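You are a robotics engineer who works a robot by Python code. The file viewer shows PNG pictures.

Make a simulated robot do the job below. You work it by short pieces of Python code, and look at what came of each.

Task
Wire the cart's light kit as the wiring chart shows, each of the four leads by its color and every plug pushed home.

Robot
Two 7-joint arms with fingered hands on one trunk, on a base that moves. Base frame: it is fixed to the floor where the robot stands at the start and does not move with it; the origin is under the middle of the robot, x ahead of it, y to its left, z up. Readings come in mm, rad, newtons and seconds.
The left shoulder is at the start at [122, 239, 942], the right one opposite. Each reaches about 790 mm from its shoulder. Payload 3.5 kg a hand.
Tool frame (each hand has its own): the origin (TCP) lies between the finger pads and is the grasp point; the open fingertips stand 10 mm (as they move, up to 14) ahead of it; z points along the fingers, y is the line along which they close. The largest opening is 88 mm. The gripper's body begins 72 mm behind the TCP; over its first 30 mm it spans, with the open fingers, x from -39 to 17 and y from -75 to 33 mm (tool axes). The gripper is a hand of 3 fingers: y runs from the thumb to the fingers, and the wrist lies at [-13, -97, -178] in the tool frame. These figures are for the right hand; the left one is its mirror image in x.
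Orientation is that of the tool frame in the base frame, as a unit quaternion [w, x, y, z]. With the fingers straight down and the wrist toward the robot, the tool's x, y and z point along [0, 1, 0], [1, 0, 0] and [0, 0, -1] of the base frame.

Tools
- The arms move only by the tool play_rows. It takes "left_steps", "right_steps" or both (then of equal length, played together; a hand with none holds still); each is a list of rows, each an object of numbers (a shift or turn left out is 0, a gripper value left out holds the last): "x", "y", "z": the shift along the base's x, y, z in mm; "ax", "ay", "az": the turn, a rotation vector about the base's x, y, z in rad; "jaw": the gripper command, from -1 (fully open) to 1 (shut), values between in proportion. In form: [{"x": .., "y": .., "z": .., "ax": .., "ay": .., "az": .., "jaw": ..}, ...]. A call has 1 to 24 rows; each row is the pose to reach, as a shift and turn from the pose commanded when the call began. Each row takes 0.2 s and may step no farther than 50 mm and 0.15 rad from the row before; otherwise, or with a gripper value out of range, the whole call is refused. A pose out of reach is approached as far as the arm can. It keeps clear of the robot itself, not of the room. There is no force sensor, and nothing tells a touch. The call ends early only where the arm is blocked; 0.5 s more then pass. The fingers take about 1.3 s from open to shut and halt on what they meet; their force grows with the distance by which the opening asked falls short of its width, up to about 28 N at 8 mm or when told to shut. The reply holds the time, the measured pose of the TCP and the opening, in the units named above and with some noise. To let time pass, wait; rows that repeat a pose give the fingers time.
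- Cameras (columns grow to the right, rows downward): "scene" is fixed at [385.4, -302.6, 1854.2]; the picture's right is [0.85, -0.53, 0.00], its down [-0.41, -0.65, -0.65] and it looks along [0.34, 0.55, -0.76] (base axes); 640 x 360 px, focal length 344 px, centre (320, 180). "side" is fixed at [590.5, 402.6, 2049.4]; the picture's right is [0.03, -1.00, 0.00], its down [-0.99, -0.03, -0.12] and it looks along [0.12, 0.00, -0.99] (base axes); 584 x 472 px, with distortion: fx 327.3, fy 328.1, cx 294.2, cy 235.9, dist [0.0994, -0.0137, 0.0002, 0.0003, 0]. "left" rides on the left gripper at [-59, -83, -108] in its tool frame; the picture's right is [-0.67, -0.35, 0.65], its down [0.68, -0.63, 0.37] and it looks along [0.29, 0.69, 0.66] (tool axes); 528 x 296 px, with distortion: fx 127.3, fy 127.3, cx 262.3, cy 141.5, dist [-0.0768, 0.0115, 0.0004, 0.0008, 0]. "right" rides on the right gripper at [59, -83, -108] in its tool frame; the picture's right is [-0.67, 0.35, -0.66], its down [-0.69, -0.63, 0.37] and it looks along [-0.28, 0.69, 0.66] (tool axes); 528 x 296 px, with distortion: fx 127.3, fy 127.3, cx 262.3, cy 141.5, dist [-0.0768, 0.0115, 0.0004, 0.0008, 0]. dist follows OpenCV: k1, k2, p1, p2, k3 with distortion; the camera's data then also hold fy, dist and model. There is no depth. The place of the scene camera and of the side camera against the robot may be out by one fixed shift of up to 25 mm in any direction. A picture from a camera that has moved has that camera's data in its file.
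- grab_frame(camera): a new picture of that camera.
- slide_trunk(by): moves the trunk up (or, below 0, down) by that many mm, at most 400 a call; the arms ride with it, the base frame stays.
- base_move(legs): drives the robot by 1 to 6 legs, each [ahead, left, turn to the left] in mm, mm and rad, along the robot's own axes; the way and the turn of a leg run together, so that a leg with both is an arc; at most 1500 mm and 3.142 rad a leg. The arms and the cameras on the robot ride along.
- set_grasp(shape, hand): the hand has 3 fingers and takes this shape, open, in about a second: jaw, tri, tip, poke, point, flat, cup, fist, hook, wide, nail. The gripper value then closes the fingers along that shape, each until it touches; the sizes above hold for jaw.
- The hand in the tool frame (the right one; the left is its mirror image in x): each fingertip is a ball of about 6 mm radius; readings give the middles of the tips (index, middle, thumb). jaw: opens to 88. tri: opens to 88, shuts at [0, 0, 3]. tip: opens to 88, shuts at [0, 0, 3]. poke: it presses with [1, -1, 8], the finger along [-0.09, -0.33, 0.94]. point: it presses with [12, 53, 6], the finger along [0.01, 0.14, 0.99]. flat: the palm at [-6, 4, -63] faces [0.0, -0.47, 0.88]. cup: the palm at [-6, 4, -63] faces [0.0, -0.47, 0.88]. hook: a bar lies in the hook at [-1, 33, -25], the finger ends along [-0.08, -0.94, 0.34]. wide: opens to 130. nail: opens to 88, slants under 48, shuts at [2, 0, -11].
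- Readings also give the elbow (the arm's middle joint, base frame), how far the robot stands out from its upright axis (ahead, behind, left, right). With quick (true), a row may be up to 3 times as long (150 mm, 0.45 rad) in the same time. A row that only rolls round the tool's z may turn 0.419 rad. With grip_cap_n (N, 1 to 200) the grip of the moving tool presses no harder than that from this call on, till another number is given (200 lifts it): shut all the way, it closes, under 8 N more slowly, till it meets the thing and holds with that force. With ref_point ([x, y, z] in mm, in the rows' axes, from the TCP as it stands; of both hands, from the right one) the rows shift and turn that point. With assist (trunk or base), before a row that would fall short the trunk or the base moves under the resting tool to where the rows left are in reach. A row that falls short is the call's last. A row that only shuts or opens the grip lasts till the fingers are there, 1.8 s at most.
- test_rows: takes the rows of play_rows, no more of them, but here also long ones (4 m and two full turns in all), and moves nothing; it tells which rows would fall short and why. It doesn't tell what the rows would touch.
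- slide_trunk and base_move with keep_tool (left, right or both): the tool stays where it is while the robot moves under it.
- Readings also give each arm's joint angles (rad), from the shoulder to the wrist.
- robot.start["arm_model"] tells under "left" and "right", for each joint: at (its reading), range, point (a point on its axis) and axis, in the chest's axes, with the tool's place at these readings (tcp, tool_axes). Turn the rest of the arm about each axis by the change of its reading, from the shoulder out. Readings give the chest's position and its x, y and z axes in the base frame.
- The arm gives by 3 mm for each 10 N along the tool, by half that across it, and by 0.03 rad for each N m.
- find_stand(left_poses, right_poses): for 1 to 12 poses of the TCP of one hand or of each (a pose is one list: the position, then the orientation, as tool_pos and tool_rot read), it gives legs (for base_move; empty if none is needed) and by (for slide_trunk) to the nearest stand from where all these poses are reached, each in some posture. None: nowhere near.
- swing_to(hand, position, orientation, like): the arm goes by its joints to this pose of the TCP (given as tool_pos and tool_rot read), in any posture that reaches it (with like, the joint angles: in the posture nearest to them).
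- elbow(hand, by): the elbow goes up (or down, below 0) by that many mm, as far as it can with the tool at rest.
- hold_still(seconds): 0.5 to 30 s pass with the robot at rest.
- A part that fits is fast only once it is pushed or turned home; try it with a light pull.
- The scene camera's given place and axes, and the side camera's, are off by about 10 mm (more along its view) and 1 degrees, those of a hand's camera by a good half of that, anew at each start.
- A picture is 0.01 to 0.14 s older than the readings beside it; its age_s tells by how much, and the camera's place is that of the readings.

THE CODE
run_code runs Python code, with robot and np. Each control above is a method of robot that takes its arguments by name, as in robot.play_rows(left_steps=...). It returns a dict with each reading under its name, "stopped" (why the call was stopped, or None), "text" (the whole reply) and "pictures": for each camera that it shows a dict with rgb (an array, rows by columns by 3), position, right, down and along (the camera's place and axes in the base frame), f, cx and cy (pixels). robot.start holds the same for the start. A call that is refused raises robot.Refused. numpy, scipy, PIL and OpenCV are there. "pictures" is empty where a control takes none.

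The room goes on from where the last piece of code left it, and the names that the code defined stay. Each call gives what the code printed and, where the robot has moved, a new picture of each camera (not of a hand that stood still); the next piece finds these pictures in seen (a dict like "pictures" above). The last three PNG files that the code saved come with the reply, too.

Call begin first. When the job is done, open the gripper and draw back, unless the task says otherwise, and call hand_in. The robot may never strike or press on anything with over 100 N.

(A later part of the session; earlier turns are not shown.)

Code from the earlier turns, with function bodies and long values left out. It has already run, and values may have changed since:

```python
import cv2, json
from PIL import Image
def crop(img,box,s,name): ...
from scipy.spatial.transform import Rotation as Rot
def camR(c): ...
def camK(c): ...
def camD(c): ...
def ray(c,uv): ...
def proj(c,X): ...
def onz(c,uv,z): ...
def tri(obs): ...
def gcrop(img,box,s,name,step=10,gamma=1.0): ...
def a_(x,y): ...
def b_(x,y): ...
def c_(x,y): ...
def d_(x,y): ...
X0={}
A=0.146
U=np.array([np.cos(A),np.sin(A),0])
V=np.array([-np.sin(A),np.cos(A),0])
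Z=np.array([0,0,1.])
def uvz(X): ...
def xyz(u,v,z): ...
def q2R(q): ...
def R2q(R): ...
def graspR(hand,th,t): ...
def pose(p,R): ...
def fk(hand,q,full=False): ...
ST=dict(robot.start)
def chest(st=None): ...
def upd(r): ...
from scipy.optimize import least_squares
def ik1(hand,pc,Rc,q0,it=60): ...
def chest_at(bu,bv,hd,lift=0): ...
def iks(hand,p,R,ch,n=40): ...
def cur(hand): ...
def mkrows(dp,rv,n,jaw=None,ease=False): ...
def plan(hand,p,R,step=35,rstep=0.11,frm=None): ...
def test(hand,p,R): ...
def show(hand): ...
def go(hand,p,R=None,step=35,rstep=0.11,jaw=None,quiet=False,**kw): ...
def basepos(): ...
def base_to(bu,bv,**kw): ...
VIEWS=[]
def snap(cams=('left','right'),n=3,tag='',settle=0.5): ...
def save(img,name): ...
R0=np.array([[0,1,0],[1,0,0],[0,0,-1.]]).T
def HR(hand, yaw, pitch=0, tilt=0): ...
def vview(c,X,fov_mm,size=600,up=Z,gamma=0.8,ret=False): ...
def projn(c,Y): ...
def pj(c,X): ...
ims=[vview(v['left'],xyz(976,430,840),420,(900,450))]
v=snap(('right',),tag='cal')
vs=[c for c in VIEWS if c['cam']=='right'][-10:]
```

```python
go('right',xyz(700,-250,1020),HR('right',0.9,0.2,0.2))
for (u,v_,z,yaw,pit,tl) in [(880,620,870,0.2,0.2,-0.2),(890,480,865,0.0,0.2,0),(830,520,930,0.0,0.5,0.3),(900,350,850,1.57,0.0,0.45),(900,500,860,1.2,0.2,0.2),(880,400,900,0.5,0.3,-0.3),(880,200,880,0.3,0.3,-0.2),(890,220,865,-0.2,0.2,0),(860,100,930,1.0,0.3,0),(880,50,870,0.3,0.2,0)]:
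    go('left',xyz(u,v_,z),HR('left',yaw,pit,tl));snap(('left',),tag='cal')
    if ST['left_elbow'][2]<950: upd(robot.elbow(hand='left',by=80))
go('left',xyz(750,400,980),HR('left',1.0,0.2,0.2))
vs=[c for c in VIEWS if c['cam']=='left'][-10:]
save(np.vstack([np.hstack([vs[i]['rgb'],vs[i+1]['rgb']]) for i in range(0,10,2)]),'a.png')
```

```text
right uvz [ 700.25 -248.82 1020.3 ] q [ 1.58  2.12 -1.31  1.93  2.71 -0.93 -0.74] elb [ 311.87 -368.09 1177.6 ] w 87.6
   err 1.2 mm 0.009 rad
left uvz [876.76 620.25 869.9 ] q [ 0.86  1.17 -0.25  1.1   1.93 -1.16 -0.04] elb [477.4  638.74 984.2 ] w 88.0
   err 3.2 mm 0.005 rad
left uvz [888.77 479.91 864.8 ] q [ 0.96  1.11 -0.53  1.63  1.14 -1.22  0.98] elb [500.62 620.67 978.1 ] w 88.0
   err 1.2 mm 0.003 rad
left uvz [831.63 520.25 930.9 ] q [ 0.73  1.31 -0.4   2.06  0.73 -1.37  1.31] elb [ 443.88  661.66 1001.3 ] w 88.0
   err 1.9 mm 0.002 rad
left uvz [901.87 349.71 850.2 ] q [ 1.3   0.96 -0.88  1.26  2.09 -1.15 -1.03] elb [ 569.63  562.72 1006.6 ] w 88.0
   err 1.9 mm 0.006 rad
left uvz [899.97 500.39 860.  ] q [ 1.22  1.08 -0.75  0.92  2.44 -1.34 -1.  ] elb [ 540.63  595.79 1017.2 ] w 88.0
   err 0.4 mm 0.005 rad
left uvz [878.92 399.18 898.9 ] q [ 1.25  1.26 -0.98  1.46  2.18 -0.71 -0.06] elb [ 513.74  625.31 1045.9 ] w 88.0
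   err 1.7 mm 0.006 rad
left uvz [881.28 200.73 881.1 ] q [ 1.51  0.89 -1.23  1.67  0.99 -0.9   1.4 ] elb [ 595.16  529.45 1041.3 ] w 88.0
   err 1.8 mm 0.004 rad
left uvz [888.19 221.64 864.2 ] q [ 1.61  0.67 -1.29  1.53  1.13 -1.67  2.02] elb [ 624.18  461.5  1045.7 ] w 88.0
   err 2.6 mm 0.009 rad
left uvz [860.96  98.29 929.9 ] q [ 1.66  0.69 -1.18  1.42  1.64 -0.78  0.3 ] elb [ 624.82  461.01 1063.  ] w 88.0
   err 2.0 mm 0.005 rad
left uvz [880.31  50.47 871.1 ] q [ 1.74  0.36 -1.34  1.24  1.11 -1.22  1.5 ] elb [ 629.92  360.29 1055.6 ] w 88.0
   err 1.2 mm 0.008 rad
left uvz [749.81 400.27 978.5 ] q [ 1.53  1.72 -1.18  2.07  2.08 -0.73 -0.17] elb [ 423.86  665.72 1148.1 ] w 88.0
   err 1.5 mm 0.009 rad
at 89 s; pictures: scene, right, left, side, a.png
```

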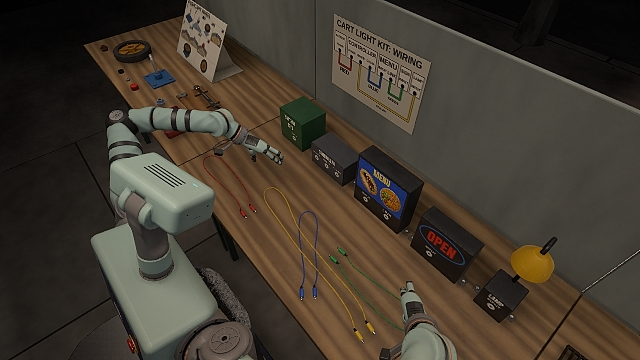

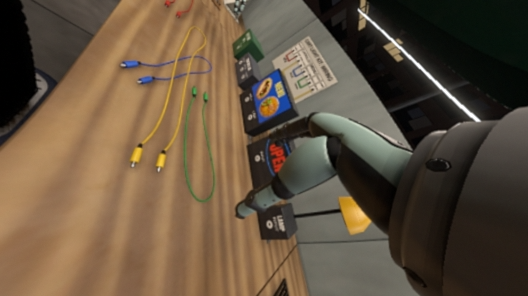

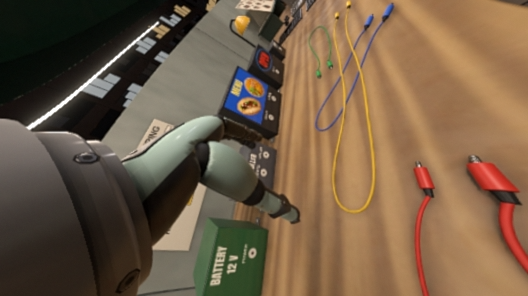

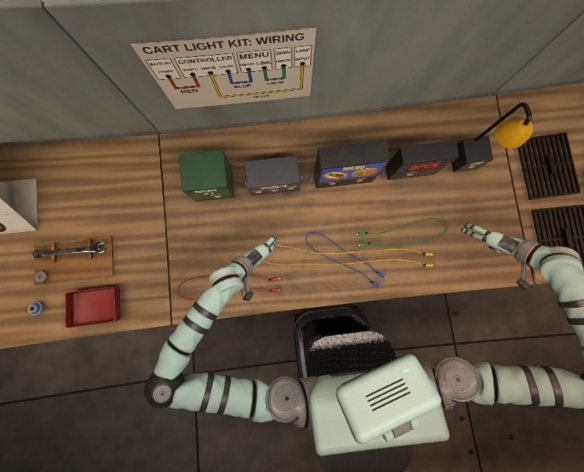

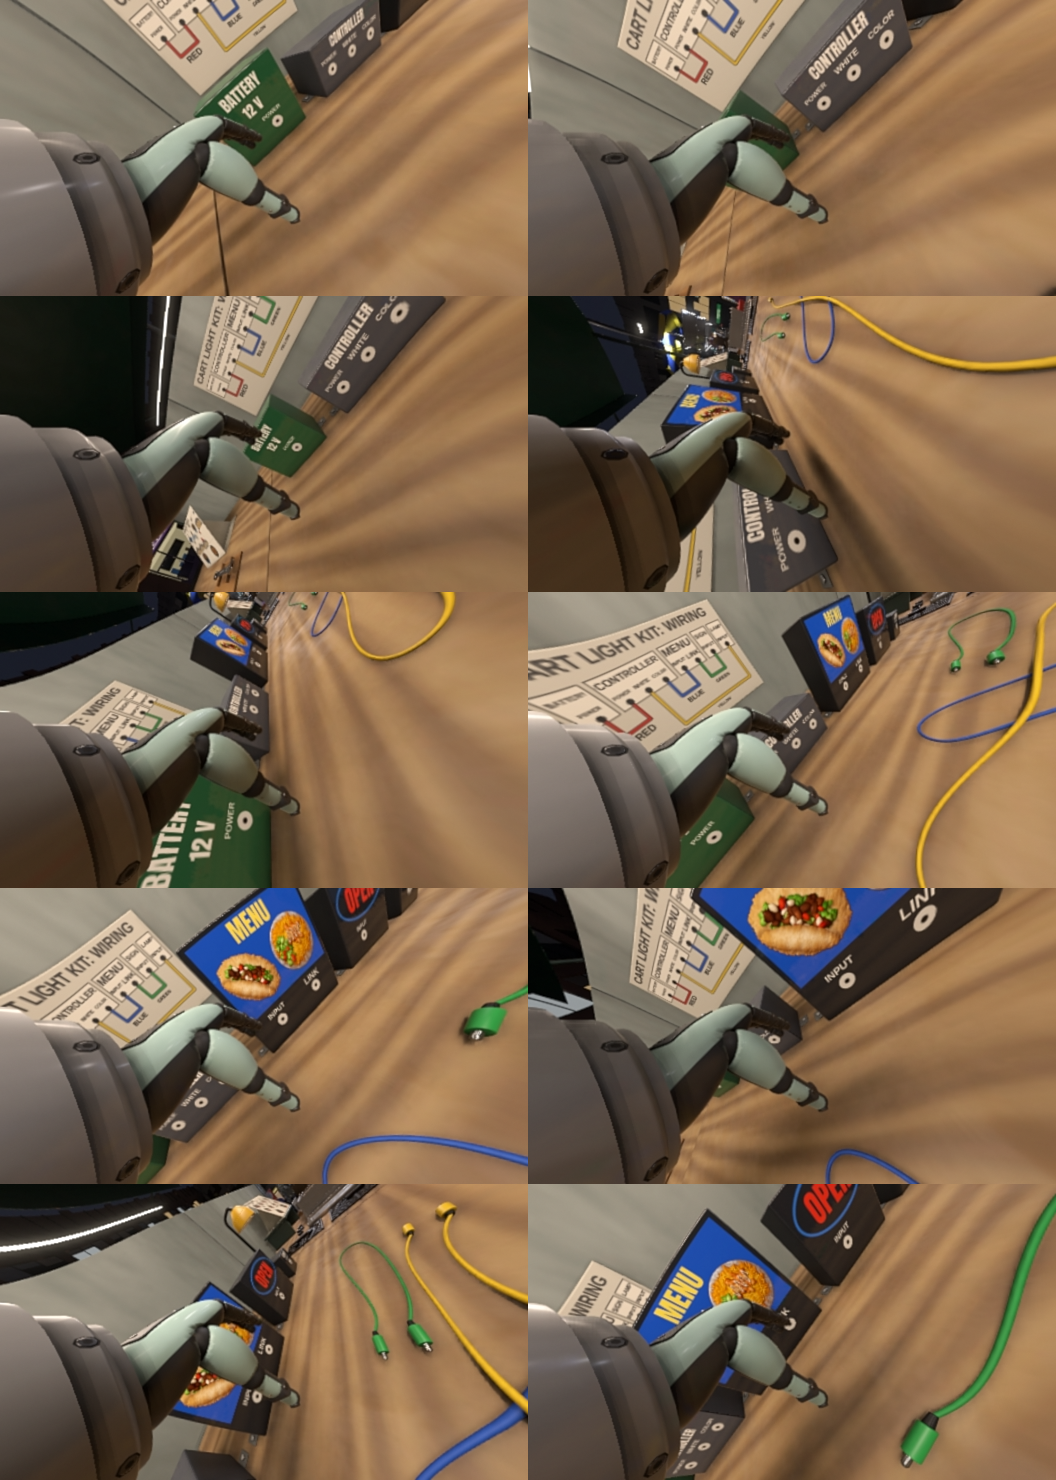

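```python
SOCK={k:xyz(976,uvz(X0[k])[1],823) for k in['bat','c1','c2','c3','m1','m2','sign','lamp']}
CORR={'left':np.zeros(6),'right':np.zeros(6)}
def cc(c,corr=None):
    x=CORR[c['cam']] if corr is None else corr
    R=camR(c);u_,s_,v_=np.linalg.svd(R);R=u_@v_
    d=dict(c);d['position']=np.array(c['position'])+R.T@x[:3];R2=Rot.from_rotvec(x[3:6]).as_matrix()@R
    d['right'],d['down'],d['along']=R2;return d
RO,RI=11.5,3.5
def rect(c,X,half=30,res=0.5):
    g=np.arange(-half,half+res/2,res);a,b=np.meshgrid(g,g)
    m=pj(c,X-a[...,None]*V-b[...,None]*Z).astype(np.float32)
    return cv2.remap(c['f32'],m[...,0],m[...,1],cv2.INTER_CUBIC),m
def findring(c,X,half=32):
    Y=camR(c)@(X-c['position']);D=np.linalg.norm(Y)
    if Y[2]<0.35*D: return None
    p=pj(c,X)
    if not(6<p[0]<521 and 6<p[1]<289): return None
    J=np.column_stack([pj(c,X-V)-p,pj(c,X-Z)-p]);sv=np.linalg.svd(J)[1]
    if sv[1]<0.2: return None
    im,m=rect(c,X,half);g=im[...,0]*.4+im[...,2]*.6
    t=np.arange(-15,15.1,.5);a,b=np.meshgrid(t,t);r=np.hypot(a,b)
    T=cv2.GaussianBlur(((r<RO)&(r>RI)).astype(np.float32),(0,0),2*0.6/np.sqrt(sv[0]*sv[1]))
    M=cv2.matchTemplate(g.astype(np.float32),T,cv2.TM_CCOEFF_NORMED);_,mx,_,loc=cv2.minMaxLoc(M)
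    if mx<0.8: return None
    Xc=X-V*((loc[0]+30)*.5-half)-Z*((loc[1]+30)*.5-half)
    # refine in the picture
    p=pj(c,Xc);rad=int(16*sv[0])+2;x0,y0=int(round(p[0]))-rad,int(round(p[1]))-rad
    xs,ys=np.meshgrid(np.arange(x0,x0+2*rad+1),np.arange(y0,y0+2*rad+1))
    ss=3;xx,yy=np.meshgrid((np.arange((2*rad+1)*ss)-1)/ss+x0,(np.arange((2*rad+1)*ss)-1)/ss+y0)
    n=cv2.undistortPointsIter(np.stack([xx,yy],-1).reshape(-1,1,2),camK(c),camD(c),None,None,(3,30,1e-8))[:,0]
    d=np.c_[n,np.ones(len(n))]@camR(c);Pw=c['position']+d*(((Xc-c['position'])@U)/(d@U))[:,None]-Xc
    av=(Pw@V).reshape(xx.shape);bz=Pw[:,2].reshape(xx.shape)
    ok=(np.hypot(av,bz)[1::3,1::3]<15.0)&(xs>=0)&(xs<528)&(ys>=0)&(ys<296)
    F=c['f32'][ys[ok],xs[ok]];G=F[:,0]*.4+F[:,2]*.6;e=1/(ss*np.sqrt(sv[0]*sv[1]))
    def res(x):
        r=np.hypot(av-x[0],bz-x[1]);o=np.clip((x[2]-r)/e+.5,0,1);i=np.clip((RI-r)/e+.5,0,1)
        bl=lambda m:cv2.GaussianBlur(m,(0,0),max(.3,x[3])*ss)[1::3,1::3][ok]
        B=np.c_[np.ones(ok.sum()),bl(o),bl(i)];w=np.linalg.lstsq(B,G,rcond=None)[0];return B@w-G
    s=least_squares(res,[0,0,RO,.8],diff_step=None,x_scale=1,loss='soft_l1',f_scale=8)
    Xr=Xc+V*s.x[0]+Z*s.x[1]
    return dict(uv=pj(c,Xr),X=Xr,ncc=mx,ro=s.x[2],blur=s.x[3],rms=float(np.sqrt(np.mean(s.fun**2))/G.std()),sv=sv)
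OBS=[]
def detect(views,half=32):
    out=[]
    for c in views:
        if c['cam'] not in CORR: continue
        d=cc(c)
        for k,X in SOCK.items():
            f=findring(d,X,half)
            if f: f['id']=c['id'];f['k']=k;out.append(f)
    return out
OBS=detect(VIEWS)
for o in OBS: print(o['id'],VIEWS[o['id']]['cam'],o['k'],uvz(o['X'])-uvz(SOCK[o['k']]),'%.2f ro %.1f bl %.2f rms %.2f'%(o['ncc'],o['ro'],o['blur'],o['rms']),o['sv'])
```

```text
0 left c3 [ 0.   -3.68 18.42] 0.93 ro 11.8 bl 0.75 rms 0.11 [0.4  0.27]
2 left bat [  0.   -12.87  17.  ] 0.99 ro 11.7 bl 0.71 rms 0.09 [0.37 0.31]
2 left c1 [  0.   -14.41  16.86] 0.98 ro 12.1 bl 0.71 rms 0.13 [0.33 0.26]
2 left c2 [  0.   -14.46  16.76] 0.98 ro 12.6 bl 0.75 rms 0.15 [0.31 0.23]
2 left c3 [  0.   -14.15  16.72] 0.98 ro 12.7 bl 0.81 rms 0.19 [0.3  0.21]
14 left bat [  0.   -16.49  18.95] 0.88 ro 12.0 bl 0.78 rms 0.07 [0.5 0.4]
15 left c1 [  0.   -13.05  16.5 ] 0.98 ro 12.0 bl 0.78 rms 0.10 [0.6  0.47]
15 left c2 [  0.   -14.    16.07] 0.97 ro 12.0 bl 0.74 rms 0.09 [0.68 0.49]
15 left c3 [  0.   -14.77  15.65] 0.97 ro 12.0 bl 0.71 rms 0.09 [0.77 0.49]
16 left bat [  0.   -13.98  16.15] 0.99 ro 12.0 bl 0.69 rms 0.10 [0.42 0.33]
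16 left c1 [  0.   -14.44  15.1 ] 0.99 ro 11.8 bl 0.70 rms 0.09 [0.58 0.46]
16 left c2 [  0.   -14.11  14.61] 0.98 ro 11.8 bl 0.74 rms 0.07 [0.68 0.51]
16 left c3 [  0.   -13.48  14.18] 0.97 ro 11.7 bl 0.84 rms 0.13 [0.89 0.57]
18 left bat [ 0.   -7.44 17.7 ] 0.97 ro 11.8 bl 0.79 rms 0.07 [0.82 0.6 ]
18 left c2 [ -0.   -12.55  17.56] 0.96 ro 12.1 bl 0.77 rms 0.14 [0.42 0.26]
19 left bat [ 0.   -5.64 16.  ] 0.99 ro 11.8 bl 0.74 rms 0.10 [0.71 0.43]
19 left c2 [-0.   -9.65 15.54] 0.98 ro 12.2 bl 0.76 rms 0.11 [0.46 0.34]
19 left c3 [  0.   -10.1   15.48] 0.97 ro 12.3 bl 0.73 rms 0.11 [0.42 0.29]
20 left c1 [ 0.    3.19 14.7 ] 0.98 ro 11.9 bl 0.76 rms 0.12 [0.57 0.36]
20 left c2 [ 0.    3.03 14.54] 0.98 ro 12.0 bl 0.71 rms 0.10 [0.55 0.39]
20 left m1 [ 0.   -3.41 13.99] 0.98 ro 12.1 bl 0.75 rms 0.11 [0.48 0.39]
20 left m2 [ 0.   -6.35 13.6 ] 0.98 ro 12.1 bl 0.72 rms 0.09 [0.46 0.32]
20 left sign [  0.   -16.43  13.1 ] 0.97 ro 12.3 bl 0.66 rms 0.13 [0.43 0.22]
21 left c3 [ 0.    0.95 16.45] 0.96 ro 11.9 bl 0.68 rms 0.21 [0.49 0.33]
21 left m1 [ 0.   -4.76 14.76] 0.97 ro 12.1 bl 0.73 rms 0.08 [0.72 0.52]
21 left m2 [ 0.   -8.18 13.66] 0.96 ro 12.3 bl 0.78 rms 0.10 [1.1 0.6]
22 left m1 [-0.    3.5  13.01] 0.95 ro 11.9 bl 0.88 rms 0.30 [0.53 0.37]
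22 left m2 [ 0.    1.35 12.6 ] 0.98 ro 12.3 bl 0.72 rms 0.09 [0.41 0.28]
23 left c1 [ 0.    5.12 17.49] 0.97 ro 11.8 bl 0.69 rms 0.17 [0.52 0.24]
23 left c2 [ 0.    6.51 17.26] 0.98 ro 11.9 bl 0.68 rms 0.12 [0.51 0.27]
23 left c3 [ 0.    8.14 17.05] 0.98 ro 11.8 bl 0.74 rms 0.10 [0.51 0.3 ]
23 left sign [ 0.   -5.2  14.88] 0.97 ro 12.4 bl 0.65 rms 0.11 [0.54 0.35]
at 89 s; pictures: none, as the robot has not moved
```

```python
RO=12.0
for k in SOCK: SOCK[k]=SOCK[k]+18*Z-5*V
OBS=detect(VIEWS,40)
KS=list(SOCK)
def BA(obs,verbose=True):
    def res(x):
        cr={'left':x[:6]*[1,1,1,.001,.001,.001],'right':x[6:12]*[1,1,1,.001,.001,.001]};Xs=x[12:].reshape(-1,3);cs={};r=[]
        for o in obs:
            if o['id'] not in cs: cs[o['id']]=cc(VIEWS[o['id']],cr[VIEWS[o['id']]['cam']])
            r.append((pj(cs[o['id']],Xs[KS.index(o['k'])])-o['uv'])/0.2)
        return np.r_[np.ravel(r),x[:12]/np.array([6,6,6,12,12,12]*2),(Xs-np.array([SOCK[k] for k in KS])).ravel()/30]
    x0=np.r_[np.zeros(12),np.ravel([SOCK[k] for k in KS])]
    s=least_squares(res,x0,loss='soft_l1');x=s.x
    CORR['left']=x[:6]*[1,1,1,.001,.001,.001];CORR['right']=x[6:12]*[1,1,1,.001,.001,.001]
    sd=np.sqrt(np.diag(np.linalg.inv(s.jac.T@s.jac)))
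    for i,k in enumerate(KS): SOCK[k]=x[12+3*i:15+3*i]
    r=s.fun[:2*len(obs)].reshape(-1,2)*.2
    if verbose:
        print('corr',x[:6],x[6:12],'sd',sd[:12]);print('rms',np.sqrt((r**2).mean()),len(obs))
        for i,k in enumerate(KS): print(k,uvz(SOCK[k]),sd[12+3*i:15+3*i],sum(o['k']==k for o in obs))
    return r
r=BA([o for o in OBS if o['rms']<0.2])
OBS=[o for o in detect(VIEWS,25) if o['rms']<0.2];r=BA(OBS)
for i in sorted(set(o['id'] for o in OBS)): print(i,VIEWS[i]['cam'],[(o['k'],list(np.round(e,2))) for o,e in zip(OBS,r.tolist()) if o['id']==i].__repr__().replace('np.float64',''))
```

```text
corr [-4.09 -4.    7.43 10.39 -3.55 -1.62] [-3.1   2.94  3.95 -7.22  4.57 -3.91] sd [0.38 0.42 0.26 1.26 1.21 0.86 0.41 0.44 0.26 1.48 1.46 0.67]
rms 0.31211003340040744 71
bat [976.14 555.4  844.57] [0.39 0.34 0.38] 8
c1 [973.22 405.57 845.5 ] [0.37 0.28 0.34] 11
c2 [972.66 345.69 845.55] [0.33 0.26 0.33] 12
c3 [972.34 285.93 845.25] [0.3  0.27 0.34] 12
m1 [972.07 130.94 844.34] [0.31 0.25 0.35] 10
m2 [971.68  30.04 844.25] [0.32 0.24 0.39] 10
sign [ 969.63 -155.91  844.28] [0.84 0.75 0.59] 6
lamp [ 964.92 -373.69  846.2 ] [0.99 0.78 0.67] 2
corr [-4.09 -4.04  7.41 10.69 -3.35 -1.48] [-3.07  2.98  3.86 -7.6   4.53 -3.81] sd [0.38 0.41 0.26 1.25 1.2  0.85 0.42 0.44 0.27 1.5  1.47 0.67]
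rms 0.3124875061771425 72
bat [976.08 555.47 844.62] [0.39 0.34 0.39] 8
c1 [973.22 405.65 845.56] [0.38 0.28 0.34] 11
c2 [972.69 345.76 845.58] [0.33 0.26 0.33] 12
c3 [972.36 286.01 845.29] [0.3  0.28 0.33] 12
m1 [971.84 130.93 844.51] [0.32 0.25 0.36] 11
m2 [971.65  30.1  844.34] [0.33 0.24 0.4 ] 10
sign [ 969.72 -155.91  844.33] [0.85 0.76 0.6 ] 6
lamp [ 964.91 -373.67  846.33] [0.98 0.77 0.66] 2
0 left [('c3', [(0.31), (0.3)])]
1 right [('m1', [(0.31), (-0.19)])]
2 left [('bat', [(-0.08), (-0.02)]), ('c1', [(-0.03), (-0.01)]), ('c2', [(-0.03), (0.01)]), ('c3', [(0.02), (0.14)])]
3 right [('bat', [(0.03), (0.2)]), ('c1', [(-0.01), (-0.25)]), ('c2', [(0.15), (-0.19)]), ('c3', [(0.13), (-0.04)]), ('m1', [(0.01), (0.05)]), ('m2', [(-0.03), (-0.08)])]
4 right [('bat', [(-0.29), (-0.07)]), ('c1', [(-0.36), (-0.12)]), ('c2', [(-0.17), (0.17)]), ('m1', [(-0.29), (0.3)]), ('m2', [(-0.28), (0.19)])]
5 right [('bat', [(-0.03), (0.01)]), ('c1', [(-0.42), (0.0)]), ('c2', [(-0.27), (0.05)])]
6 right [('c1', [(0.14), (0.14)]), ('c2', [(0.13), (0.12)]), ('c3', [(0.16), (0.16)]), ('m2', [(0.02), (-0.11)])]
7 right [('c3', [(0.21), (-0.69)]), ('m1', [(0.3), (0.04)]), ('sign', [(0.05), (0.26)])]
8 right [('c3', [(0.02), (0.01)]), ('m2', [(-0.08), (-0.11)])]
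9 right [('m1', [(-0.01), (-0.0)])]
10 right [('m1', [(0.3), (-0.02)]), ('sign', [(0.72), (-0.62)])]
11 right [('m1', [(-0.29), (-0.24)]), ('m2', [(-0.1), (-0.09)]), ('lamp', [(-0.1), (0.08)])]
12 right [('m1', [(0.2), (0.12)]), ('m2', [(0.73), (0.46)]), ('sign', [(0.8), (0.63)]), ('lamp', [(0.07), (-0.08)])]
13 right [('m2', [(-0.61), (0.01)]), ('sign', [(-0.35), (0.48)])]
14 left [('bat', [(0.06), (0.43)]), ('c1', [(0.13), (0.18)]), ('c2', [(0.07), (0.15)]), ('c3', [(-0.07), (0.27)])]
15 left [('c1', [(-0.04), (-0.19)]), ('c2', [(0.06), (-0.34)]), ('c3', [(0.19), (-0.3)])]
16 left [('bat', [(-0.15), (-0.09)]), ('c1', [(-0.22), (0.14)]), ('c2', [(-0.12), (0.05)]), ('c3', [(0.15), (0.06)])]
17 left [('c1', [(-0.42), (-0.54)])]
18 left [('bat', [(-0.14), (0.02)]), ('c2', [(-0.23), (-0.08)]), ('c3', [(-0.14), (-0.07)])]
19 left [('bat', [(0.73), (-0.74)]), ('c2', [(-0.07), (0.13)]), ('c3', [(-0.13), (0.26)]), ('m1', [(-0.35), (0.35)])]
20 left [('c1', [(0.28), (-1.08)]), ('c2', [(0.1), (-0.91)]), ('m1', [(-0.08), (-0.38)]), ('m2', [(-0.22), (-0.41)]), ('sign', [(0.06), (-0.49)])]
21 left [('m1', [(0.2), (0.1)]), ('m2', [(0.24), (-0.2)])]
22 left [('m2', [(-0.24), (0.28)])]
23 left [('c1', [(0.1), (0.62)]), ('c2', [(0.0), (0.73)]), ('c3', [(0.08), (0.81)]), ('sign', [(-0.03), (0.86)])]
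at 89 s; pictures: none, as the robot has not moved
```

```python
MOUNT={}
for h in('left','right'):
    ps=[];Rs=[]
    for c in VIEWS:
        if c['cam']==h:
            p=np.array(c['st'][h+'_tool_pos']);R=q2R(c['st'][h+'_tool_rot']);ps.append(R.T@(c['position']-p));Rs.append(camR(c)@R)
    MOUNT[h]=(np.mean(ps,0),Rot.from_matrix(np.array(Rs)).mean().as_matrix())
    print(h,np.mean(ps,0),np.std(ps,0),np.std(Rs,0).max())
go('left',xyz(880,400,880),HR('left',0.3,0.3,0))
for i in range(8):
    c=snap(('left',),n=1,tag='noise')['left'];d=cc(c)
    f=findring(d,SOCK['c3'],25)
    print(np.array(ST['left_tool_pos']),c['position'],np.round(c['along']*1000,1),np.round(c['right']*1000,1),f['uv'],f['uv']-pj(d,SOCK['c3']),c['age_s'])
```

```text
left [ -59.15  -84.   -108.57] [0.84 0.75 0.67] 0.0014379239888092825
right [  58.09  -83.52 -108.34] [1.08 1.15 0.56] 0.0014404280977952152
left uvz [880.25 400.6  882.  ] q [ 1.44  1.33 -1.28  1.76  1.09 -0.69  1.05] elb [ 516.27  625.35 1080.2 ] w 88.0
   err 2.1 mm 0.005 rad
[813.  524.3 881.8] [691.7 482.6 961.1] [ 890.5  150.1 -429.4] [-243.3 -640.3 -728.5] [299.58 104.96] [ 0.54 -0.16] 0.051
[813.1 524.3 881.8] [691.8 482.7 961.1] [ 890.5  150.2 -429.3] [-243.2 -640.3 -728.6] [299.62 104.98] [ 0.5  -0.11] 0.026
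[813.1 524.3 881.8] [691.8 482.7 961.1] [ 890.5  150.1 -429.3] [-243.2 -640.3 -728.6] [299.63 104.99] [ 0.51 -0.11] 0.035
[813.1 524.3 881.8] [691.8 482.7 961.1] [ 890.5  150.1 -429.3] [-243.3 -640.3 -728.6] [299.62 104.98] [ 0.5  -0.11] 0.044
[813.1 524.3 881.8] [691.8 482.7 961.1] [ 890.5  150.2 -429.3] [-243.3 -640.3 -728.6] [299.61 104.98] [ 0.5  -0.11] 0.02
[813.1 524.3 881.8] [691.8 482.7 961.1] [ 890.5  150.2 -429.3] [-243.3 -640.3 -728.6] [299.62 104.98] [ 0.5  -0.11] 0.029
[813.1 524.3 881.8] [691.8 482.7 961.2] [ 890.5  150.1 -429.3] [-243.2 -640.3 -728.6] [299.63 104.99] [ 0.48 -0.14] 0.038
[813.1 524.3 881.8] [691.8 482.7 961.1] [ 890.5  150.1 -429.3] [-243.3 -640.3 -728.6] [299.61 105.  ] [ 0.5 -0.1] 0.047
at 95 s; pictures: scene, left, side
```

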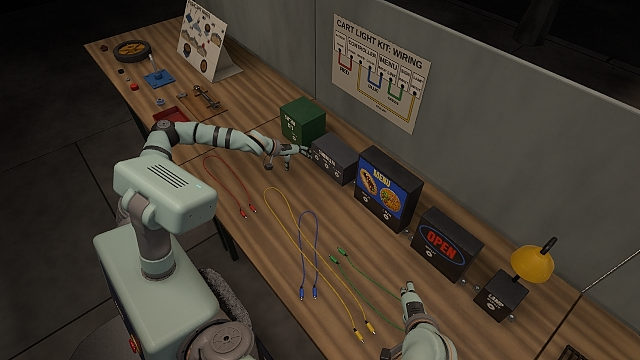

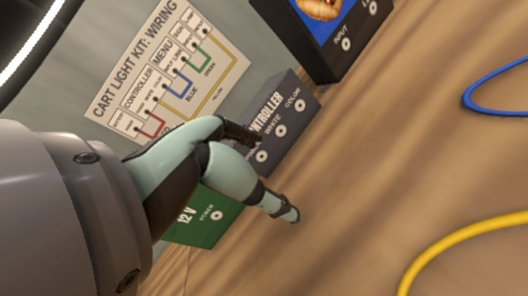

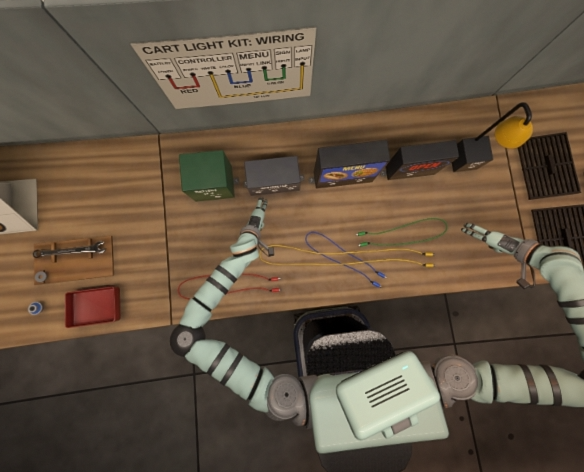

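```python
for h in('left','right'):
    Am=[];b=[];ids=[]
    for c in VIEWS[:25]:
        if c['cam']==h:
            p=np.array(c['st'][h+'_tool_pos']);R=q2R(c['st'][h+'_tool_rot']);Am.append(np.c_[R,np.eye(3)]);b.append(c['position']-p);ids.append(c['id'])
    x=np.linalg.lstsq(np.vstack(Am),np.concatenate(b),rcond=None)[0];print(h,x)
    print((np.vstack(Am)@x-np.concatenate(b)).reshape(-1,3).T)
def BA2(obs,intr=True,off=False):
    def res(x):
        cr={'left':x[:6]*[1,1,1,.001,.001,.001],'right':x[6:12]*[1,1,1,.001,.001,.001]};Xs=x[12:36].reshape(-1,3);cs={};r=[]
        for o in obs:
            if o['id'] not in cs:
                c=VIEWS[o['id']];d=cc(c,cr[c['cam']]);j=36 if c['cam']=='left' else 40
                d['f']+=x[j];d['fy']+=x[j];d['cx']+=x[j+1];d['cy']+=x[j+2];d['dist']=d['dist']+np.array([x[j+3]*.001,0,0,0,0])
                if c['cam']=='left': d['position']=d['position']+x[44:47]
                cs[o['id']]=d
            r.append((pj(cs[o['id']],Xs[KS.index(o['k'])])-o['uv'])/0.2)
        return np.r_[np.ravel(r),x[:12]/np.array([6,6,6,12,12,12]*2),(Xs-np.array([SOCK[k] for k in KS])).ravel()/30,x[36:44]/(3 if intr else .001),x[44:47]/(3 if off else .001)]
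    s=least_squares(res,np.r_[np.zeros(12),np.ravel([SOCK[k] for k in KS]),np.zeros(11)],loss='soft_l1');x=s.x
    r=s.fun[:2*len(obs)].reshape(-1,2)*.2;print(intr,off,'rms',np.sqrt((r**2).mean()),x[:12],x[36:]);print(np.array([uvz(a) for a in x[12:36].reshape(-1,3)]).T)
BA2(OBS,True,False);BA2(OBS,False,True);BA2(OBS,True,True)
```

```text
left [ -58.89  -83.67 -108.23   -0.71   -0.15    0.19]
[[-0.47  0.49 -0.66  0.34 -0.41 -0.24 -1.02  0.02  1.08 -1.18  0.84 -0.11  1.31]
 [ 0.67  0.55 -0.71 -1.39 -0.64 -0.29  0.26  0.2  -0.95  0.2  -0.05  1.51  0.65]
 [-0.64  0.12 -0.95  0.86  1.39  0.38 -0.45 -0.38  1.13 -0.11 -0.88 -0.63  0.14]]
right [  59.19  -82.9  -106.5    -0.29   -1.76    1.64]
[[-0.07 -0.43 -2.19  1.2   0.91  0.55  0.16  1.04 -0.9  -0.21  0.28 -0.34]
 [ 0.3  -0.75 -0.2   0.51  0.59 -1.9  -0.71 -0.45  0.84  1.6   0.04  0.12]
 [-0.78  0.29 -1.39  0.05  0.24  0.3  -0.24  0.51  0.07 -0.17  0.74  0.38]]
True False rms 0.28986651914210315 [ -4.04  -4.45   6.82   4.15   3.38  -1.22  -3.51   2.04   2.66 -10.94   3.09  -3.85] [ 0.6  -0.87 -1.12 -1.27  0.64 -0.06 -1.06  0.45  0.   -0.    0.  ]
[[ 975.71  973.69  973.12  972.48  972.09  971.57  969.87  965.36]
 [ 555.31  405.69  345.71  285.8   130.94   30.05 -156.04 -374.15]
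 [ 844.85  845.15  845.15  844.99  844.2   844.3   844.11  845.81]]
False True rms 0.2814913417463658 [-4.1  -3.46  7.73 11.76 -2.85 -0.85 -2.5   3.31  3.35 -7.64  3.64 -4.32] [ 0.    0.   -0.   -0.    0.   -0.   -0.   -0.    0.07 -1.77  0.88]
[[ 975.3   973.04  972.63  972.34  971.63  971.01  969.52  964.45]
 [ 554.29  404.72  344.86  285.12  130.19   29.45 -156.56 -374.39]
 [ 845.53  846.14  845.97  845.83  845.09  845.1   844.96  846.91]]
True True rms 0.26644441088715964 [-3.83 -3.67  7.73  3.99  5.66 -1.25 -2.99  2.35  2.22 -9.1   4.22 -4.23] [ 0.18 -1.18 -1.07 -2.02  0.79 -0.27 -0.63  0.34  0.96 -1.09  0.9 ]
[[ 975.31  973.64  973.28  972.65  972.12  971.46  969.91  965.37]
 [ 554.48  405.07  345.17  285.41  130.54   29.76 -156.33 -374.52]
 [ 845.74  845.87  845.64  845.6   844.82  844.96  844.71  846.36]]
at 95 s; pictures: none, as the robot has not moved
```

```python
NOM={'left':np.array([-59,-83.3,-108.]),'right':np.array([59,-83.3,-108.])}
def toolR(c):
    R=camR(c).T@MOUNT[c['cam']][1];u_,s_,v_=np.linalg.svd(R);return u_@v_
for c in VIEWS:
    c['pos_cam']=np.array(c['position']);c['pos_tool']=np.array(c['st'][c['cam']+'_tool_pos'])+toolR(c)@NOM[c['cam']]
for w in(0,0.5,1):
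    for c in VIEWS: c['position']=(1-w)*c['pos_cam']+w*c['pos_tool']
    print('w',w);BA2(OBS,False,False)
for c in VIEWS: c['position']=c['pos_cam']
```

```text
w 0
False False rms 0.3124862106733301 [-4.09 -4.04  7.41 10.69 -3.35 -1.48 -3.07  2.98  3.86 -7.6   4.53 -3.81] [ 0.  0. -0. -0.  0. -0. -0. -0.  0. -0.  0.]
[[ 976.08  973.22  972.69  972.36  971.84  971.65  969.72  964.91]
 [ 555.47  405.65  345.76  286.01  130.93   30.1  -155.91 -373.67]
 [ 844.62  845.56  845.58  845.29  844.51  844.34  844.33  846.33]]
w 0.5
False False rms 0.24712741834348392 [-4.29 -3.54  7.41  9.67 -3.63 -1.39 -1.87  3.05  4.13 -7.29  6.57 -3.22] [-0.  0. -0. -0.  0. -0. -0. -0.  0. -0.  0.]
[[ 975.65  973.67  973.13  972.91  971.63  971.21  969.52  966.6 ]
 [ 555.61  405.59  345.62  285.63  131.04   30.62 -155.09 -374.18]
 [ 844.71  845.38  845.4   845.26  844.92  844.89  845.06  846.05]]
w 1
False False rms 0.3805953011748123 [-4.39 -2.81  7.38  8.17 -3.35 -0.69 -0.61  3.29  4.54 -7.45  9.11 -2.28] [-0. -0.  0. -0.  0. -0. -0. -0. -0. -0. -0.]
[[ 975.54  974.39  973.81  973.47  971.37  970.82  969.71  968.59]
 [ 555.87  405.53  345.44  285.36  131.24   31.09 -154.25 -374.75]
 [ 844.61  845.19  845.15  845.12  845.32  845.34  845.29  845.56]]
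at 95 s; pictures: none, as the robot has not moved
```

```python
def fixpos(c):
    c['pos_cam']=np.array(c.get('pos_cam',c['position']));c['pos_tool']=np.array(c['st'][c['cam']+'_tool_pos'])+toolR(c)@NOM[c['cam']]
    c['position']=0.55*c['pos_cam']+0.45*c['pos_tool']
for c in VIEWS: fixpos(c)
_snap0=snap
def snap(cams=('left','right'),n=3,tag='',settle=0.5):
    o=_snap0(cams,n,tag,settle)
    for c in o.values():
        if c['cam'] in CORR: fixpos(c)
    return o
SC=np.array([1,1,1,.001,.001,.001])
def BA3(obs):
    ids=sorted(set(o['id'] for o in obs));ii={a:i for i,a in enumerate(ids)}
    def res(x):
        cr={'left':x[:6]*SC,'right':x[6:12]*SC};Xs=x[12:36].reshape(-1,3);nz=x[36:].reshape(-1,6);cs={};r=[]
        for o in obs:
            if o['id'] not in cs: c=VIEWS[o['id']];cs[o['id']]=cc(c,cr[c['cam']]+nz[ii[o['id']]]*SC)
            r.append((pj(cs[o['id']],Xs[KS.index(o['k'])])-o['uv'])/0.07)
        return np.r_[np.ravel(r),x[:12]/np.array([6,6,6,12,12,12]*2),(nz/np.array([.5,.5,.5,1,1,1])).ravel(),(Xs[:,2]-Xs[:,2].mean())/0.1]
    s=least_squares(res,np.r_[CORR['left']/SC,CORR['right']/SC,np.ravel([SOCK[k] for k in KS]),np.zeros(6*len(ids))],loss='soft_l1');x=s.x
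    CORR['left']=x[:6]*SC;CORR['right']=x[6:12]*SC
    for i,k in enumerate(KS): SOCK[k]=x[12+3*i:15+3*i]
    sd=np.sqrt(np.diag(np.linalg.inv(s.jac.T@s.jac)))
    r=s.fun[:2*len(obs)].reshape(-1,2)*.07;print('rms',np.sqrt((r**2).mean()),x[:12],'\nsd',sd[:12],'\nnoise',x[36:].reshape(-1,6).std(0));print(np.array([uvz(a) for a in x[12:36].reshape(-1,3)]).T)
    for a in ids: VIEWS[a]['nz']=x[36:].reshape(-1,6)[ii[a]]*SC
OBS=[o for o in detect(VIEWS[:25],22) if o['rms']<0.16]
BA3(OBS)
for k in['red1','red2','gr1','gr2','ye1','ye2','bl1','bl2']: print(k,uvz(X0[k]))
ims=[]
for i in(1,8,10,20,22,23):
    ims.append(vview(cc(VIEWS[i]),xyz(768,42,808),90,400))
save(np.vstack([np.hstack(ims[:3]),np.hstack(ims[3:])]),'a.png')
```

```text
rms 0.017039352097236875 [-4.35 -2.95  7.46  7.59 -3.64 -0.87 -1.91  3.26  3.78 -7.21  6.21 -4.06] 
sd [0.49 0.5  0.5  1.13 1.11 0.7  0.52 0.46 0.47 1.18 1.11 0.68] 
noise [0.32 0.34 0.31 0.35 0.29 0.59]
[[ 975.31  973.92  973.38  972.84  971.5   970.62  968.99  967.35]
 [ 555.62  405.65  345.6   285.7   130.55   30.22 -155.06 -375.94]
 [ 845.14  845.19  845.19  845.2   845.17  845.16  845.18  845.18]]
red1 [640.44 390.83 794.09]
red2 [599.01 391.44 795.22]
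gr1 [774.59  38.53 791.88]
gr2 [733.25  34.56 791.01]
ye1 [ 667.46 -202.41  789.43]
ye2 [ 626.04 -197.64  788.15]
bl1 [610.89 -12.3  792.53]
bl2 [577.33  11.9  791.13]
at 95 s; pictures: a.png
```

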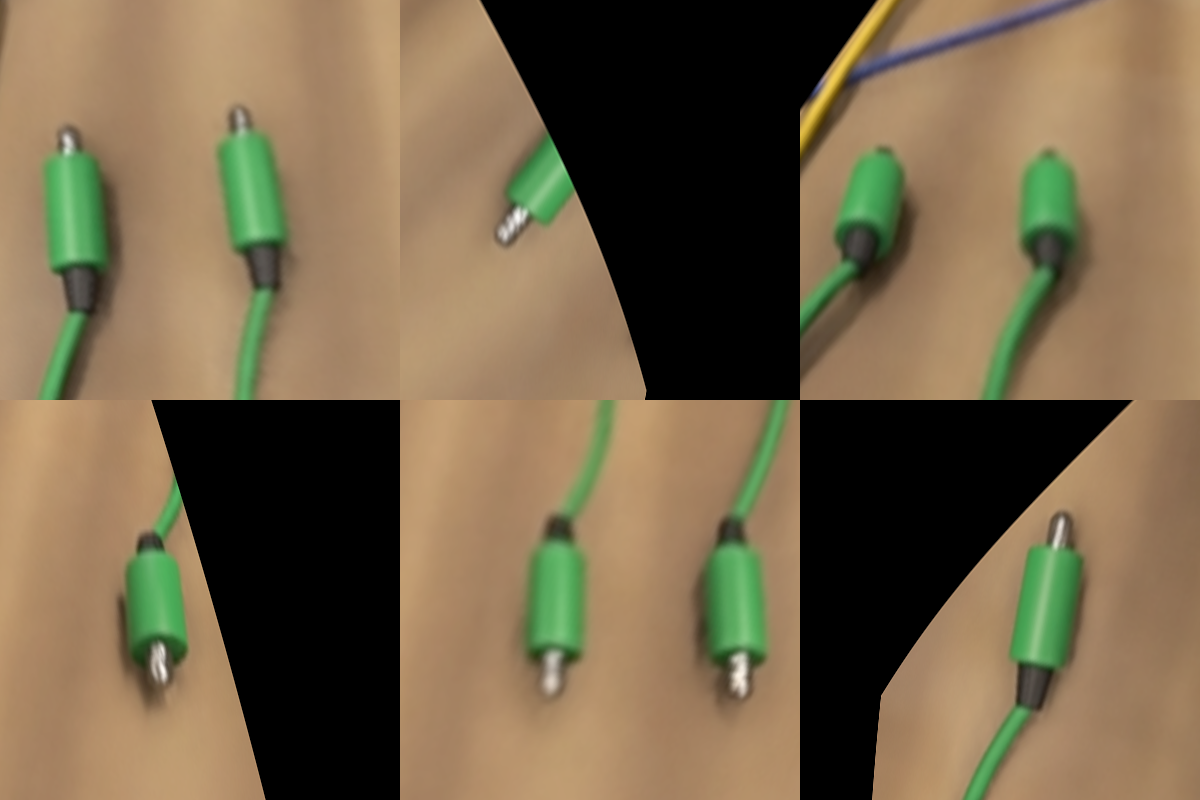

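```python
A=0.146-0.00854
U=np.array([np.cos(A),np.sin(A),0]);V=np.array([-np.sin(A),np.cos(A),0])
for k in SOCK: print(k,uvz(SOCK[k]))
_cc0=cc
def cv_(c):
    return cc(c,CORR[c['cam']]+c.get('nz',0))
PL=dict(rb=6.5,Lb=30.,rp=2.75,Lp=10.,Lr=12.)
def pdir(yaw,pit): return np.array([np.cos(yaw)*np.cos(pit),np.sin(yaw)*np.cos(pit),np.sin(pit)])
def circ(Pc,d,r,n=32):
    a=np.cross(d,Z);a/=np.linalg.norm(a);b=np.cross(d,a);t=np.linspace(0,2*np.pi,n,endpoint=False)[:,None]
    return Pc+r*(np.cos(t)*a+np.sin(t)*b)
def parts(F,d,pl=None):
    pl=pl or PL;rp=pl['rp']
    body=np.vstack([circ(F,d,pl['rb']),circ(F-d*pl['Lb'],d,pl['rb'])])
    pin=np.vstack([circ(F,d,rp,16)]+[circ(F+d*(pl['Lp']-rp+rp*np.sin(a)),d,rp*np.cos(a)+1e-3,16) for a in np.linspace(0,np.pi/2,5)])
    rel=np.vstack([circ(F-d*pl['Lb'],d,4.2,16),circ(F-d*(pl['Lb']+pl['Lr']),d,2.8,16)])
    return body,pin,rel
def hull(p): return p[cv2.convexHull(p.astype(np.float32),returnPoints=False)[:,0]]
def sdf(poly,pts):
    e=np.roll(poly,-1,0)-poly;n=np.c_[e[:,1],-e[:,0]];n/=np.linalg.norm(n,axis=1)[:,None]+1e-12
    n*=np.sign(((poly-poly.mean(0))*n).sum(1))[:,None]
    return (pts@n.T-(poly*n).sum(1)).max(1)
def overlay(vc,F,d,pl=None,col=(255,255,255)):
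    im=vc['rgb']
    for P_ in parts(F,d,pl): cv2.polylines(im,[np.round(hull(pj(vc,P_))*16).astype(np.int32)],True,col,1,cv2.LINE_AA,4)
    return im
def feat(f,col):
    R,G,B=f[...,0],f[...,1],f[...,2]
    return {'gr':G-(0.62*R+0.38*B),'red':R-(1.9*G-0.7*B),'bl':B-(1.3*G-0.5*R),'ye':1.5*G-0.25*R-1.5*B}[col]
from scipy.special import erf
def fitplug(views,col,F,yaw,pit=0,free=(),fixz=None,iters=3,band=2.5):
    x=np.r_[F,yaw*100,pit*100,[PL[k] for k in free]]
    def un(x):
        pl=dict(PL);pl.update(zip(free,x[5:]));return x[:3],pdir(x[3]/100,x[4]/100),pl
    for it in range(iters):
        F,d,pl=un(x);data=[]
        for c in views:
            h=hull(pj(c,parts(F,d,pl)[0]));lo=np.maximum(np.floor(h.min(0)-6),0).astype(int);hi=np.minimum(np.ceil(h.max(0)+6),[527,295]).astype(int)
            if (hi<=lo).any(): continue
            xs,ys=np.meshgrid(np.arange(lo[0],hi[0]+1),np.arange(lo[1],hi[1]+1));pts=np.c_[xs.ravel(),ys.ravel()];s=sdf(h,pts)
            pts=pts[s<band+(2 if it==0 else 0)];g=feat(c['f32'][pts[:,1],pts[:,0]],col);lo_,hi_=np.percentile(g,10),np.percentile(g,88)
            data.append((c,pts,np.clip((g-lo_)/(hi_-lo_),0,1)))
        def res(x):
            F,d,pl=un(x);b=parts(F,d,pl)[0];r=[]
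            for c,pts,m in data: r.append(0.5-0.5*erf(sdf(hull(pj(c,b)),pts)/(1.414*(1.5 if it==0 else .85)))-m)
            if fixz is not None: r.append([(x[2]-fixz)*3,x[4]*3])
            return np.concatenate(r)
        s=least_squares(res,x,loss='soft_l1',f_scale=.2,diff_step=None,x_scale=1.0);x=s.x
    F,d,pl=un(x);return F,x[3]/100,x[4]/100,pl,float(np.sqrt(np.mean(s.fun**2)))
vs=[cv_(VIEWS[i]) for i in(1,10,20,22,23)]
g0=onz(vs[0],(165,118),807);print(uvz(g0))
F,yw,pt,pl,e=fitplug(vs,'gr',g0+13*V,A+1.65,free=('rb','Lb'),iters=4);print(uvz(F),yw-A,pt,pl,e)
ims=[overlay(vview(cv_(VIEWS[i]),F-10*pdir(yw,pt),70,400,ret=True),F,pdir(yw,pt),pl) for i in(1,8,10,20,22,23)]
save(np.vstack([np.hstack(ims[:3]),np.hstack(ims[3:])]),'a.png')
```

```text
bat [970.53 563.93 845.14]
c1 [970.42 413.95 845.19]
c2 [970.39 353.9  845.19]
c3 [970.37 293.99 845.2 ]
m1 [970.35 138.84 845.17]
m2 [970.33  38.5  845.16]
sign [ 970.27 -146.78  845.18]
lamp [ 970.53 -367.66  845.18]
[781.05  57.68 807.  ]
[775.96  61.16 813.02] 1.6654741959697792 0.1818918339348549 {'rb': np.float64(5.345889022918901), 'Lb': np.float64(22.80966407259737), 'rp': 2.75, 'Lp': 10.0, 'Lr': 12.0} 0.24705702977387492
at 95 s; pictures: a.png
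```

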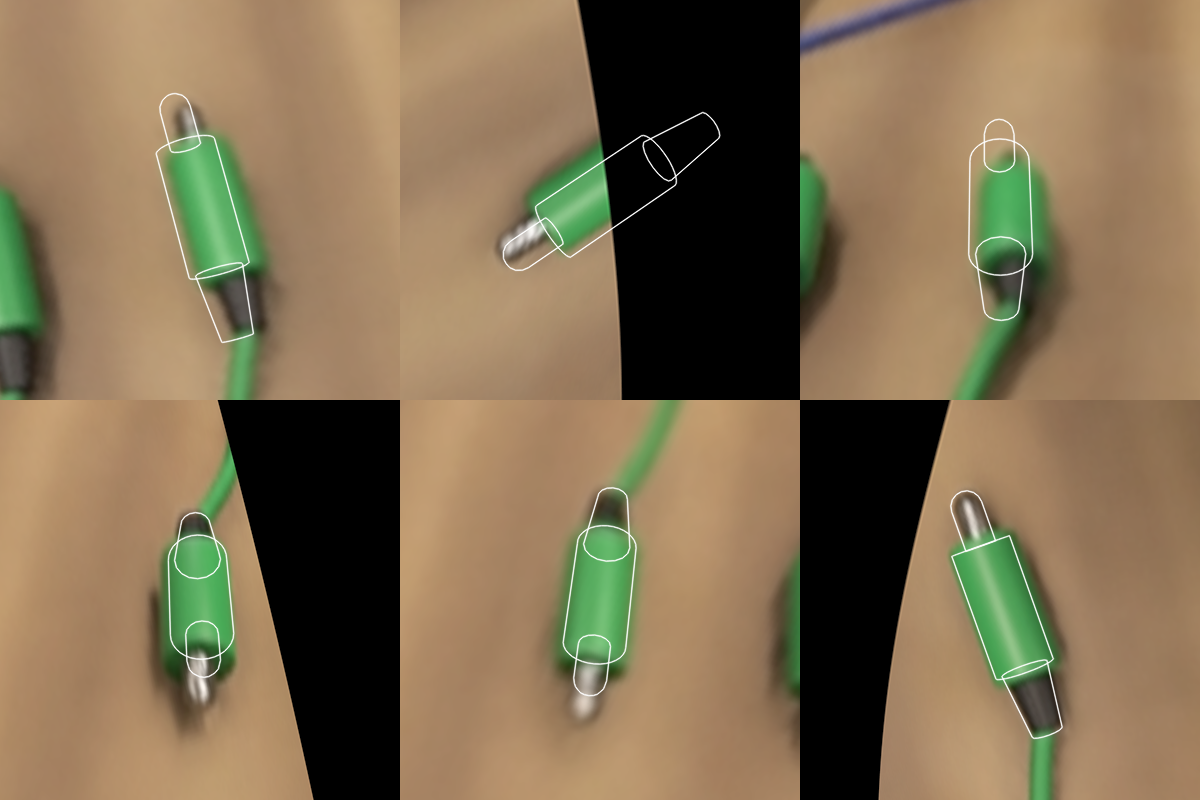

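```python
vv={i:vview(cv_(VIEWS[i]),F-10*pdir(yw,pt),70,400,ret=True) for i in(1,8,10,20,22,23)}
T,e=tri([(vv[1],(187,112)),(vv[8],(112,248)),(vv[20],(200,292)),(vv[22],(184,309)),(vv[23],(169,103))]);print(uvz(T),np.array(e))
E,e=tri([(vv[1],(243,333)),(vv[10],(209,297)),(vv[20],(194,124)),(vv[22],(212,98)),(vv[23],(245,333))]);print(uvz(E),np.array(e),np.linalg.norm(T-E))
for i in vv: print(i,uvz(vv[i]['position']),pj(cv_(VIEWS[i]),T))
```

```text
[776.59  70.07 808.17] [1.28 1.54 0.88 1.23 0.53]
[779.57  27.6  807.91] [0.7  1.09 0.47 0.54 1.01] 42.57266658231882
1 [765.32 -16.2  968.26] [171.93 109.33]
8 [ 753.09   65.19 1002.54] [123.52 260.65]
10 [ 791.69 -121.66  930.59] [179.29  54.62]
20 [767.76 206.35 969.77] [473.21 148.91]
22 [ 755.71  160.86 1010.67] [384.   173.13]
23 [771.79  31.73 961.75] [375.06 277.56]
at 95 s; pictures: none, as the robot has not moved
```

```python
PL.update(rb=6.25,Lb=26.,Lp=9.5,Lr=10.)
PLUG={}
init={'red1':-1.68,'red2':-1.7,'gr1':1.65,'gr2':1.68,'ye1':-1.75,'ye2':-1.72,'bl1':-2.25,'bl2':-2.25}
sh=(T-pdir(A+1.65,0)*(7+13))-X0['gr1'];print(sh)
for k in init: X=X0[k]+sh;X[2]=807.5;PLUG[k]=dict(C=X,yaw=A+init[k])
def colof(k): return k.rstrip('12')
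def handmask(c):
    m=np.zeros((296,528),np.uint8);poly=np.array([(228,200),(232,225),(300,205),(345,190),(385,225),(385,296),(528,296),(528,100),(420,125),(400,135),(320,105),(265,128),(262,165)])
    if c['cam']=='left': poly=np.c_[533-poly[:,0],poly[:,1]+3]
    return cv2.fillPoly(m,[poly.astype(np.int32)],1)>0
def plugobs(c,k,search=12):
    p=PLUG[k];d=pdir(p['yaw'],0);F=p['C']+d*PL['Lb']/2;Y=camR(c)@(p['C']-c['position']);D=np.linalg.norm(Y)
    if Y[2]<0.4*D or D>420: return None
    h=hull(pj(c,parts(F,d)[0]));c0=pj(c,p['C']);sr=int(search*127/D)+2
    lo=np.floor(h.min(0)-3).astype(int);hi=np.ceil(h.max(0)+3).astype(int)
    if lo.min()<1 or hi[0]>526 or hi[1]>294 or handmask(c)[lo[1]:hi[1],lo[0]:hi[0]].any(): return None
    xs,ys=np.meshgrid(np.arange(lo[0],hi[0]+1),np.arange(lo[1],hi[1]+1));Tm=(0.5-0.5*erf(sdf(h,np.c_[xs.ravel(),ys.ravel()])/1.1)).reshape(xs.shape).astype(np.float32)
    g=cv2.copyMakeBorder(feat(c['f32'],colof(k)).astype(np.float32),sr,sr,sr,sr,cv2.BORDER_REPLICATE)[lo[1]:hi[1]+2*sr+1,lo[0]:hi[0]+2*sr+1]
    M=cv2.matchTemplate(g,Tm,cv2.TM_CCOEFF_NORMED);_,mx,_,(a,b)=cv2.minMaxLoc(M)
    if mx<0.85 or a in(0,2*sr) or b in(0,2*sr): return None
    sx=.5*(M[b,a-1]-M[b,a+1])/(M[b,a-1]-2*M[b,a]+M[b,a+1]);sy=.5*(M[b-1,a]-M[b+1,a])/(M[b-1,a]-2*M[b,a]+M[b+1,a])
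    return dict(uv=c0+[a+sx-sr,b+sy-sr],k=k,id=c['id'],ncc=mx,D=D)
def allplugobs(views,search=12): return [o for c in views for k in PLUG for o in [plugobs(cv_(c),k,search)] if o]
for it in range(2):
    PO=allplugobs(VIEWS[:25],14 if it==0 else 6)
    for k in PLUG:
        ob=[o for o in PO if o['k']==k]
        if len(ob)>=2: X,e=tri([(cv_(VIEWS[o['id']]),o['uv']) for o in ob]);PLUG[k]['C']=X;print(k,uvz(X),[o['id'] for o in ob],np.array(e))
        elif ob: PLUG[k]['C']=onz(cv_(VIEWS[ob[0]['id']]),ob[0]['uv'],807.5);print(k,'single',uvz(PLUG[k]['C']))
        else: print(k,'none')
```

```text
[ 3.22  5.48 16.29]
red1 single [649.67 394.13 807.5 ]
red2 none
gr1 [778.02  50.24 810.51] [1, 17, 20, 22, 23] [1.02 1.94 1.41 0.97 1.01]
gr2 [738.43  46.88 809.05] [1, 22] [1.11 1.11]
ye1 none
ye2 none
bl1 none
bl2 none
red1 single [649.39 393.88 807.5 ]
red2 none
gr1 [778.16  50.24 810.01] [1, 17, 20, 22, 23] [1.09 2.01 1.37 0.96 1.07]
gr2 [738.54  46.72 809.63] [1, 22] [1.06 1.06]
ye1 none
ye2 none
bl1 none
bl2 none
at 95 s; pictures: none, as the robot has not moved
```

```python
n0=len(VIEWS)
for (u,v_,z,yaw,pit,tl) in [(760,440,880,0.3,0,0),(720,470,870,0.9,-0.1,0),(740,340,880,0.0,0,0.3),(740,100,880,0.5,0,0),(800,130,880,0.9,0,0.2),(700,60,880,1.2,-0.1,0)]:
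    go('left',xyz(u,v_,z),HR('left',yaw,pit,tl),quiet=True);snap(('left',),tag='cal');show('left')
go('left',xyz(750,450,980),HR('left',1.0,0.2,0.2))
for (u,v_,z,yaw,pit,tl) in [(760,-240,880,0.3,0,0),(720,-250,875,1.0,-0.1,0),(740,-140,880,0.0,0,0.3),(700,-60,880,0.6,0,0),(840,-20,880,0.5,0,0),(800,20,875,1.3,-0.1,0.2)]:
    go('right',xyz(u,v_,z),HR('right',yaw,pit,tl),quiet=True);snap(('right',),tag='cal');show('right')
go('right',xyz(750,-200,980),HR('right',1.0,0.2,0.2))
vs=VIEWS[n0:]
save(np.vstack([np.hstack([vs[i]['rgb'],vs[i+1]['rgb']]) for i in range(0,12,2)]),'a.png')
```

```text
left uvz [759.86 440.03 878.7 ] q [ 1.5   1.59 -1.34  2.06  1.5  -0.93  0.94] elb [ 450.36  656.88 1120.6 ] w 88.0
left uvz [718.89 470.03 871.6 ] q [ 1.43  1.67 -1.32  1.94  2.17 -0.94 -0.19] elb [ 424.73  669.41 1127.3 ] w 88.0
left uvz [741.26 338.42 880.  ] q [ 1.81  1.13 -1.53  2.18  1.52 -1.82  2.  ] elb [ 567.33  568.32 1125.8 ] w 88.0
left uvz [737.65 102.09 877.1 ] q [ 1.75  0.64 -1.34  1.87  1.38 -1.45  1.62] elb [ 625.72  447.48 1078.6 ] w 88.0
   err 4.3 mm 0.004 rad
left uvz [737.82 101.86 877.  ] q [ 1.75  0.64 -1.34  1.87  1.38 -1.45  1.62] elb [ 625.72  447.48 1078.6 ] w 88.0
left uvz [801.71 128.05 880.1 ] q [ 1.71  0.68 -1.29  1.67  1.42 -1.22  0.85] elb [ 621.73  460.95 1067.7 ] w 88.0
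left uvz [698.74  61.64 882.2 ] q [ 1.73  0.56 -1.27  1.7   1.73 -1.23  0.67] elb [ 627.94  422.64 1072.2 ] w 88.0
left uvz [750.19 450.35 979.9 ] q [ 1.19  1.74 -0.84  1.96  2.27 -0.83 -0.39] elb [ 398.33  679.93 1132.5 ] w 88.0
   err 0.4 mm 0.004 rad
right uvz [ 758.74 -240.23  879.6 ] q [ 1.38  1.8  -1.35  1.9   1.81 -0.73  0.39] elb [ 404.37 -365.96 1141.6 ] w 87.6
right uvz [ 720.69 -249.61  874.3 ] q [ 1.29  1.78 -1.26  1.72  2.53 -1.08 -0.66] elb [ 409.04 -367.21 1133.  ] w 87.6
right uvz [ 739.01 -139.08  881.4 ] q [ 1.6   1.51 -1.41  2.25  1.37 -1.58  1.66] elb [ 486.35 -336.72 1123.2 ] w 87.6
right uvz [701.16 -59.54 879.6 ] q [ 1.49  1.62 -1.31  2.3   1.48 -0.9   0.89] elb [ 457.99 -349.05 1125.4 ] w 87.6
right uvz [838.94 -20.25 878.7 ] q [ 1.58  1.21 -1.3   1.76  1.59 -1.02  0.8 ] elb [ 553.96 -288.02 1088.3 ] w 87.6
right uvz [801.58  19.14 875.9 ] q [ 1.54  1.13 -1.23  1.74  1.92 -1.09 -0.12] elb [ 571.15 -271.02 1080.9 ] w 87.6
right uvz [ 748.18 -200.51  979.4 ] q [ 1.18  1.9  -0.95  1.87  2.6  -0.83 -0.76] elb [ 375.12 -367.97 1158.6 ] w 87.6
   err 2.0 mm 0.006 rad
at 129 s; pictures: scene, right, left, side, a.png
```

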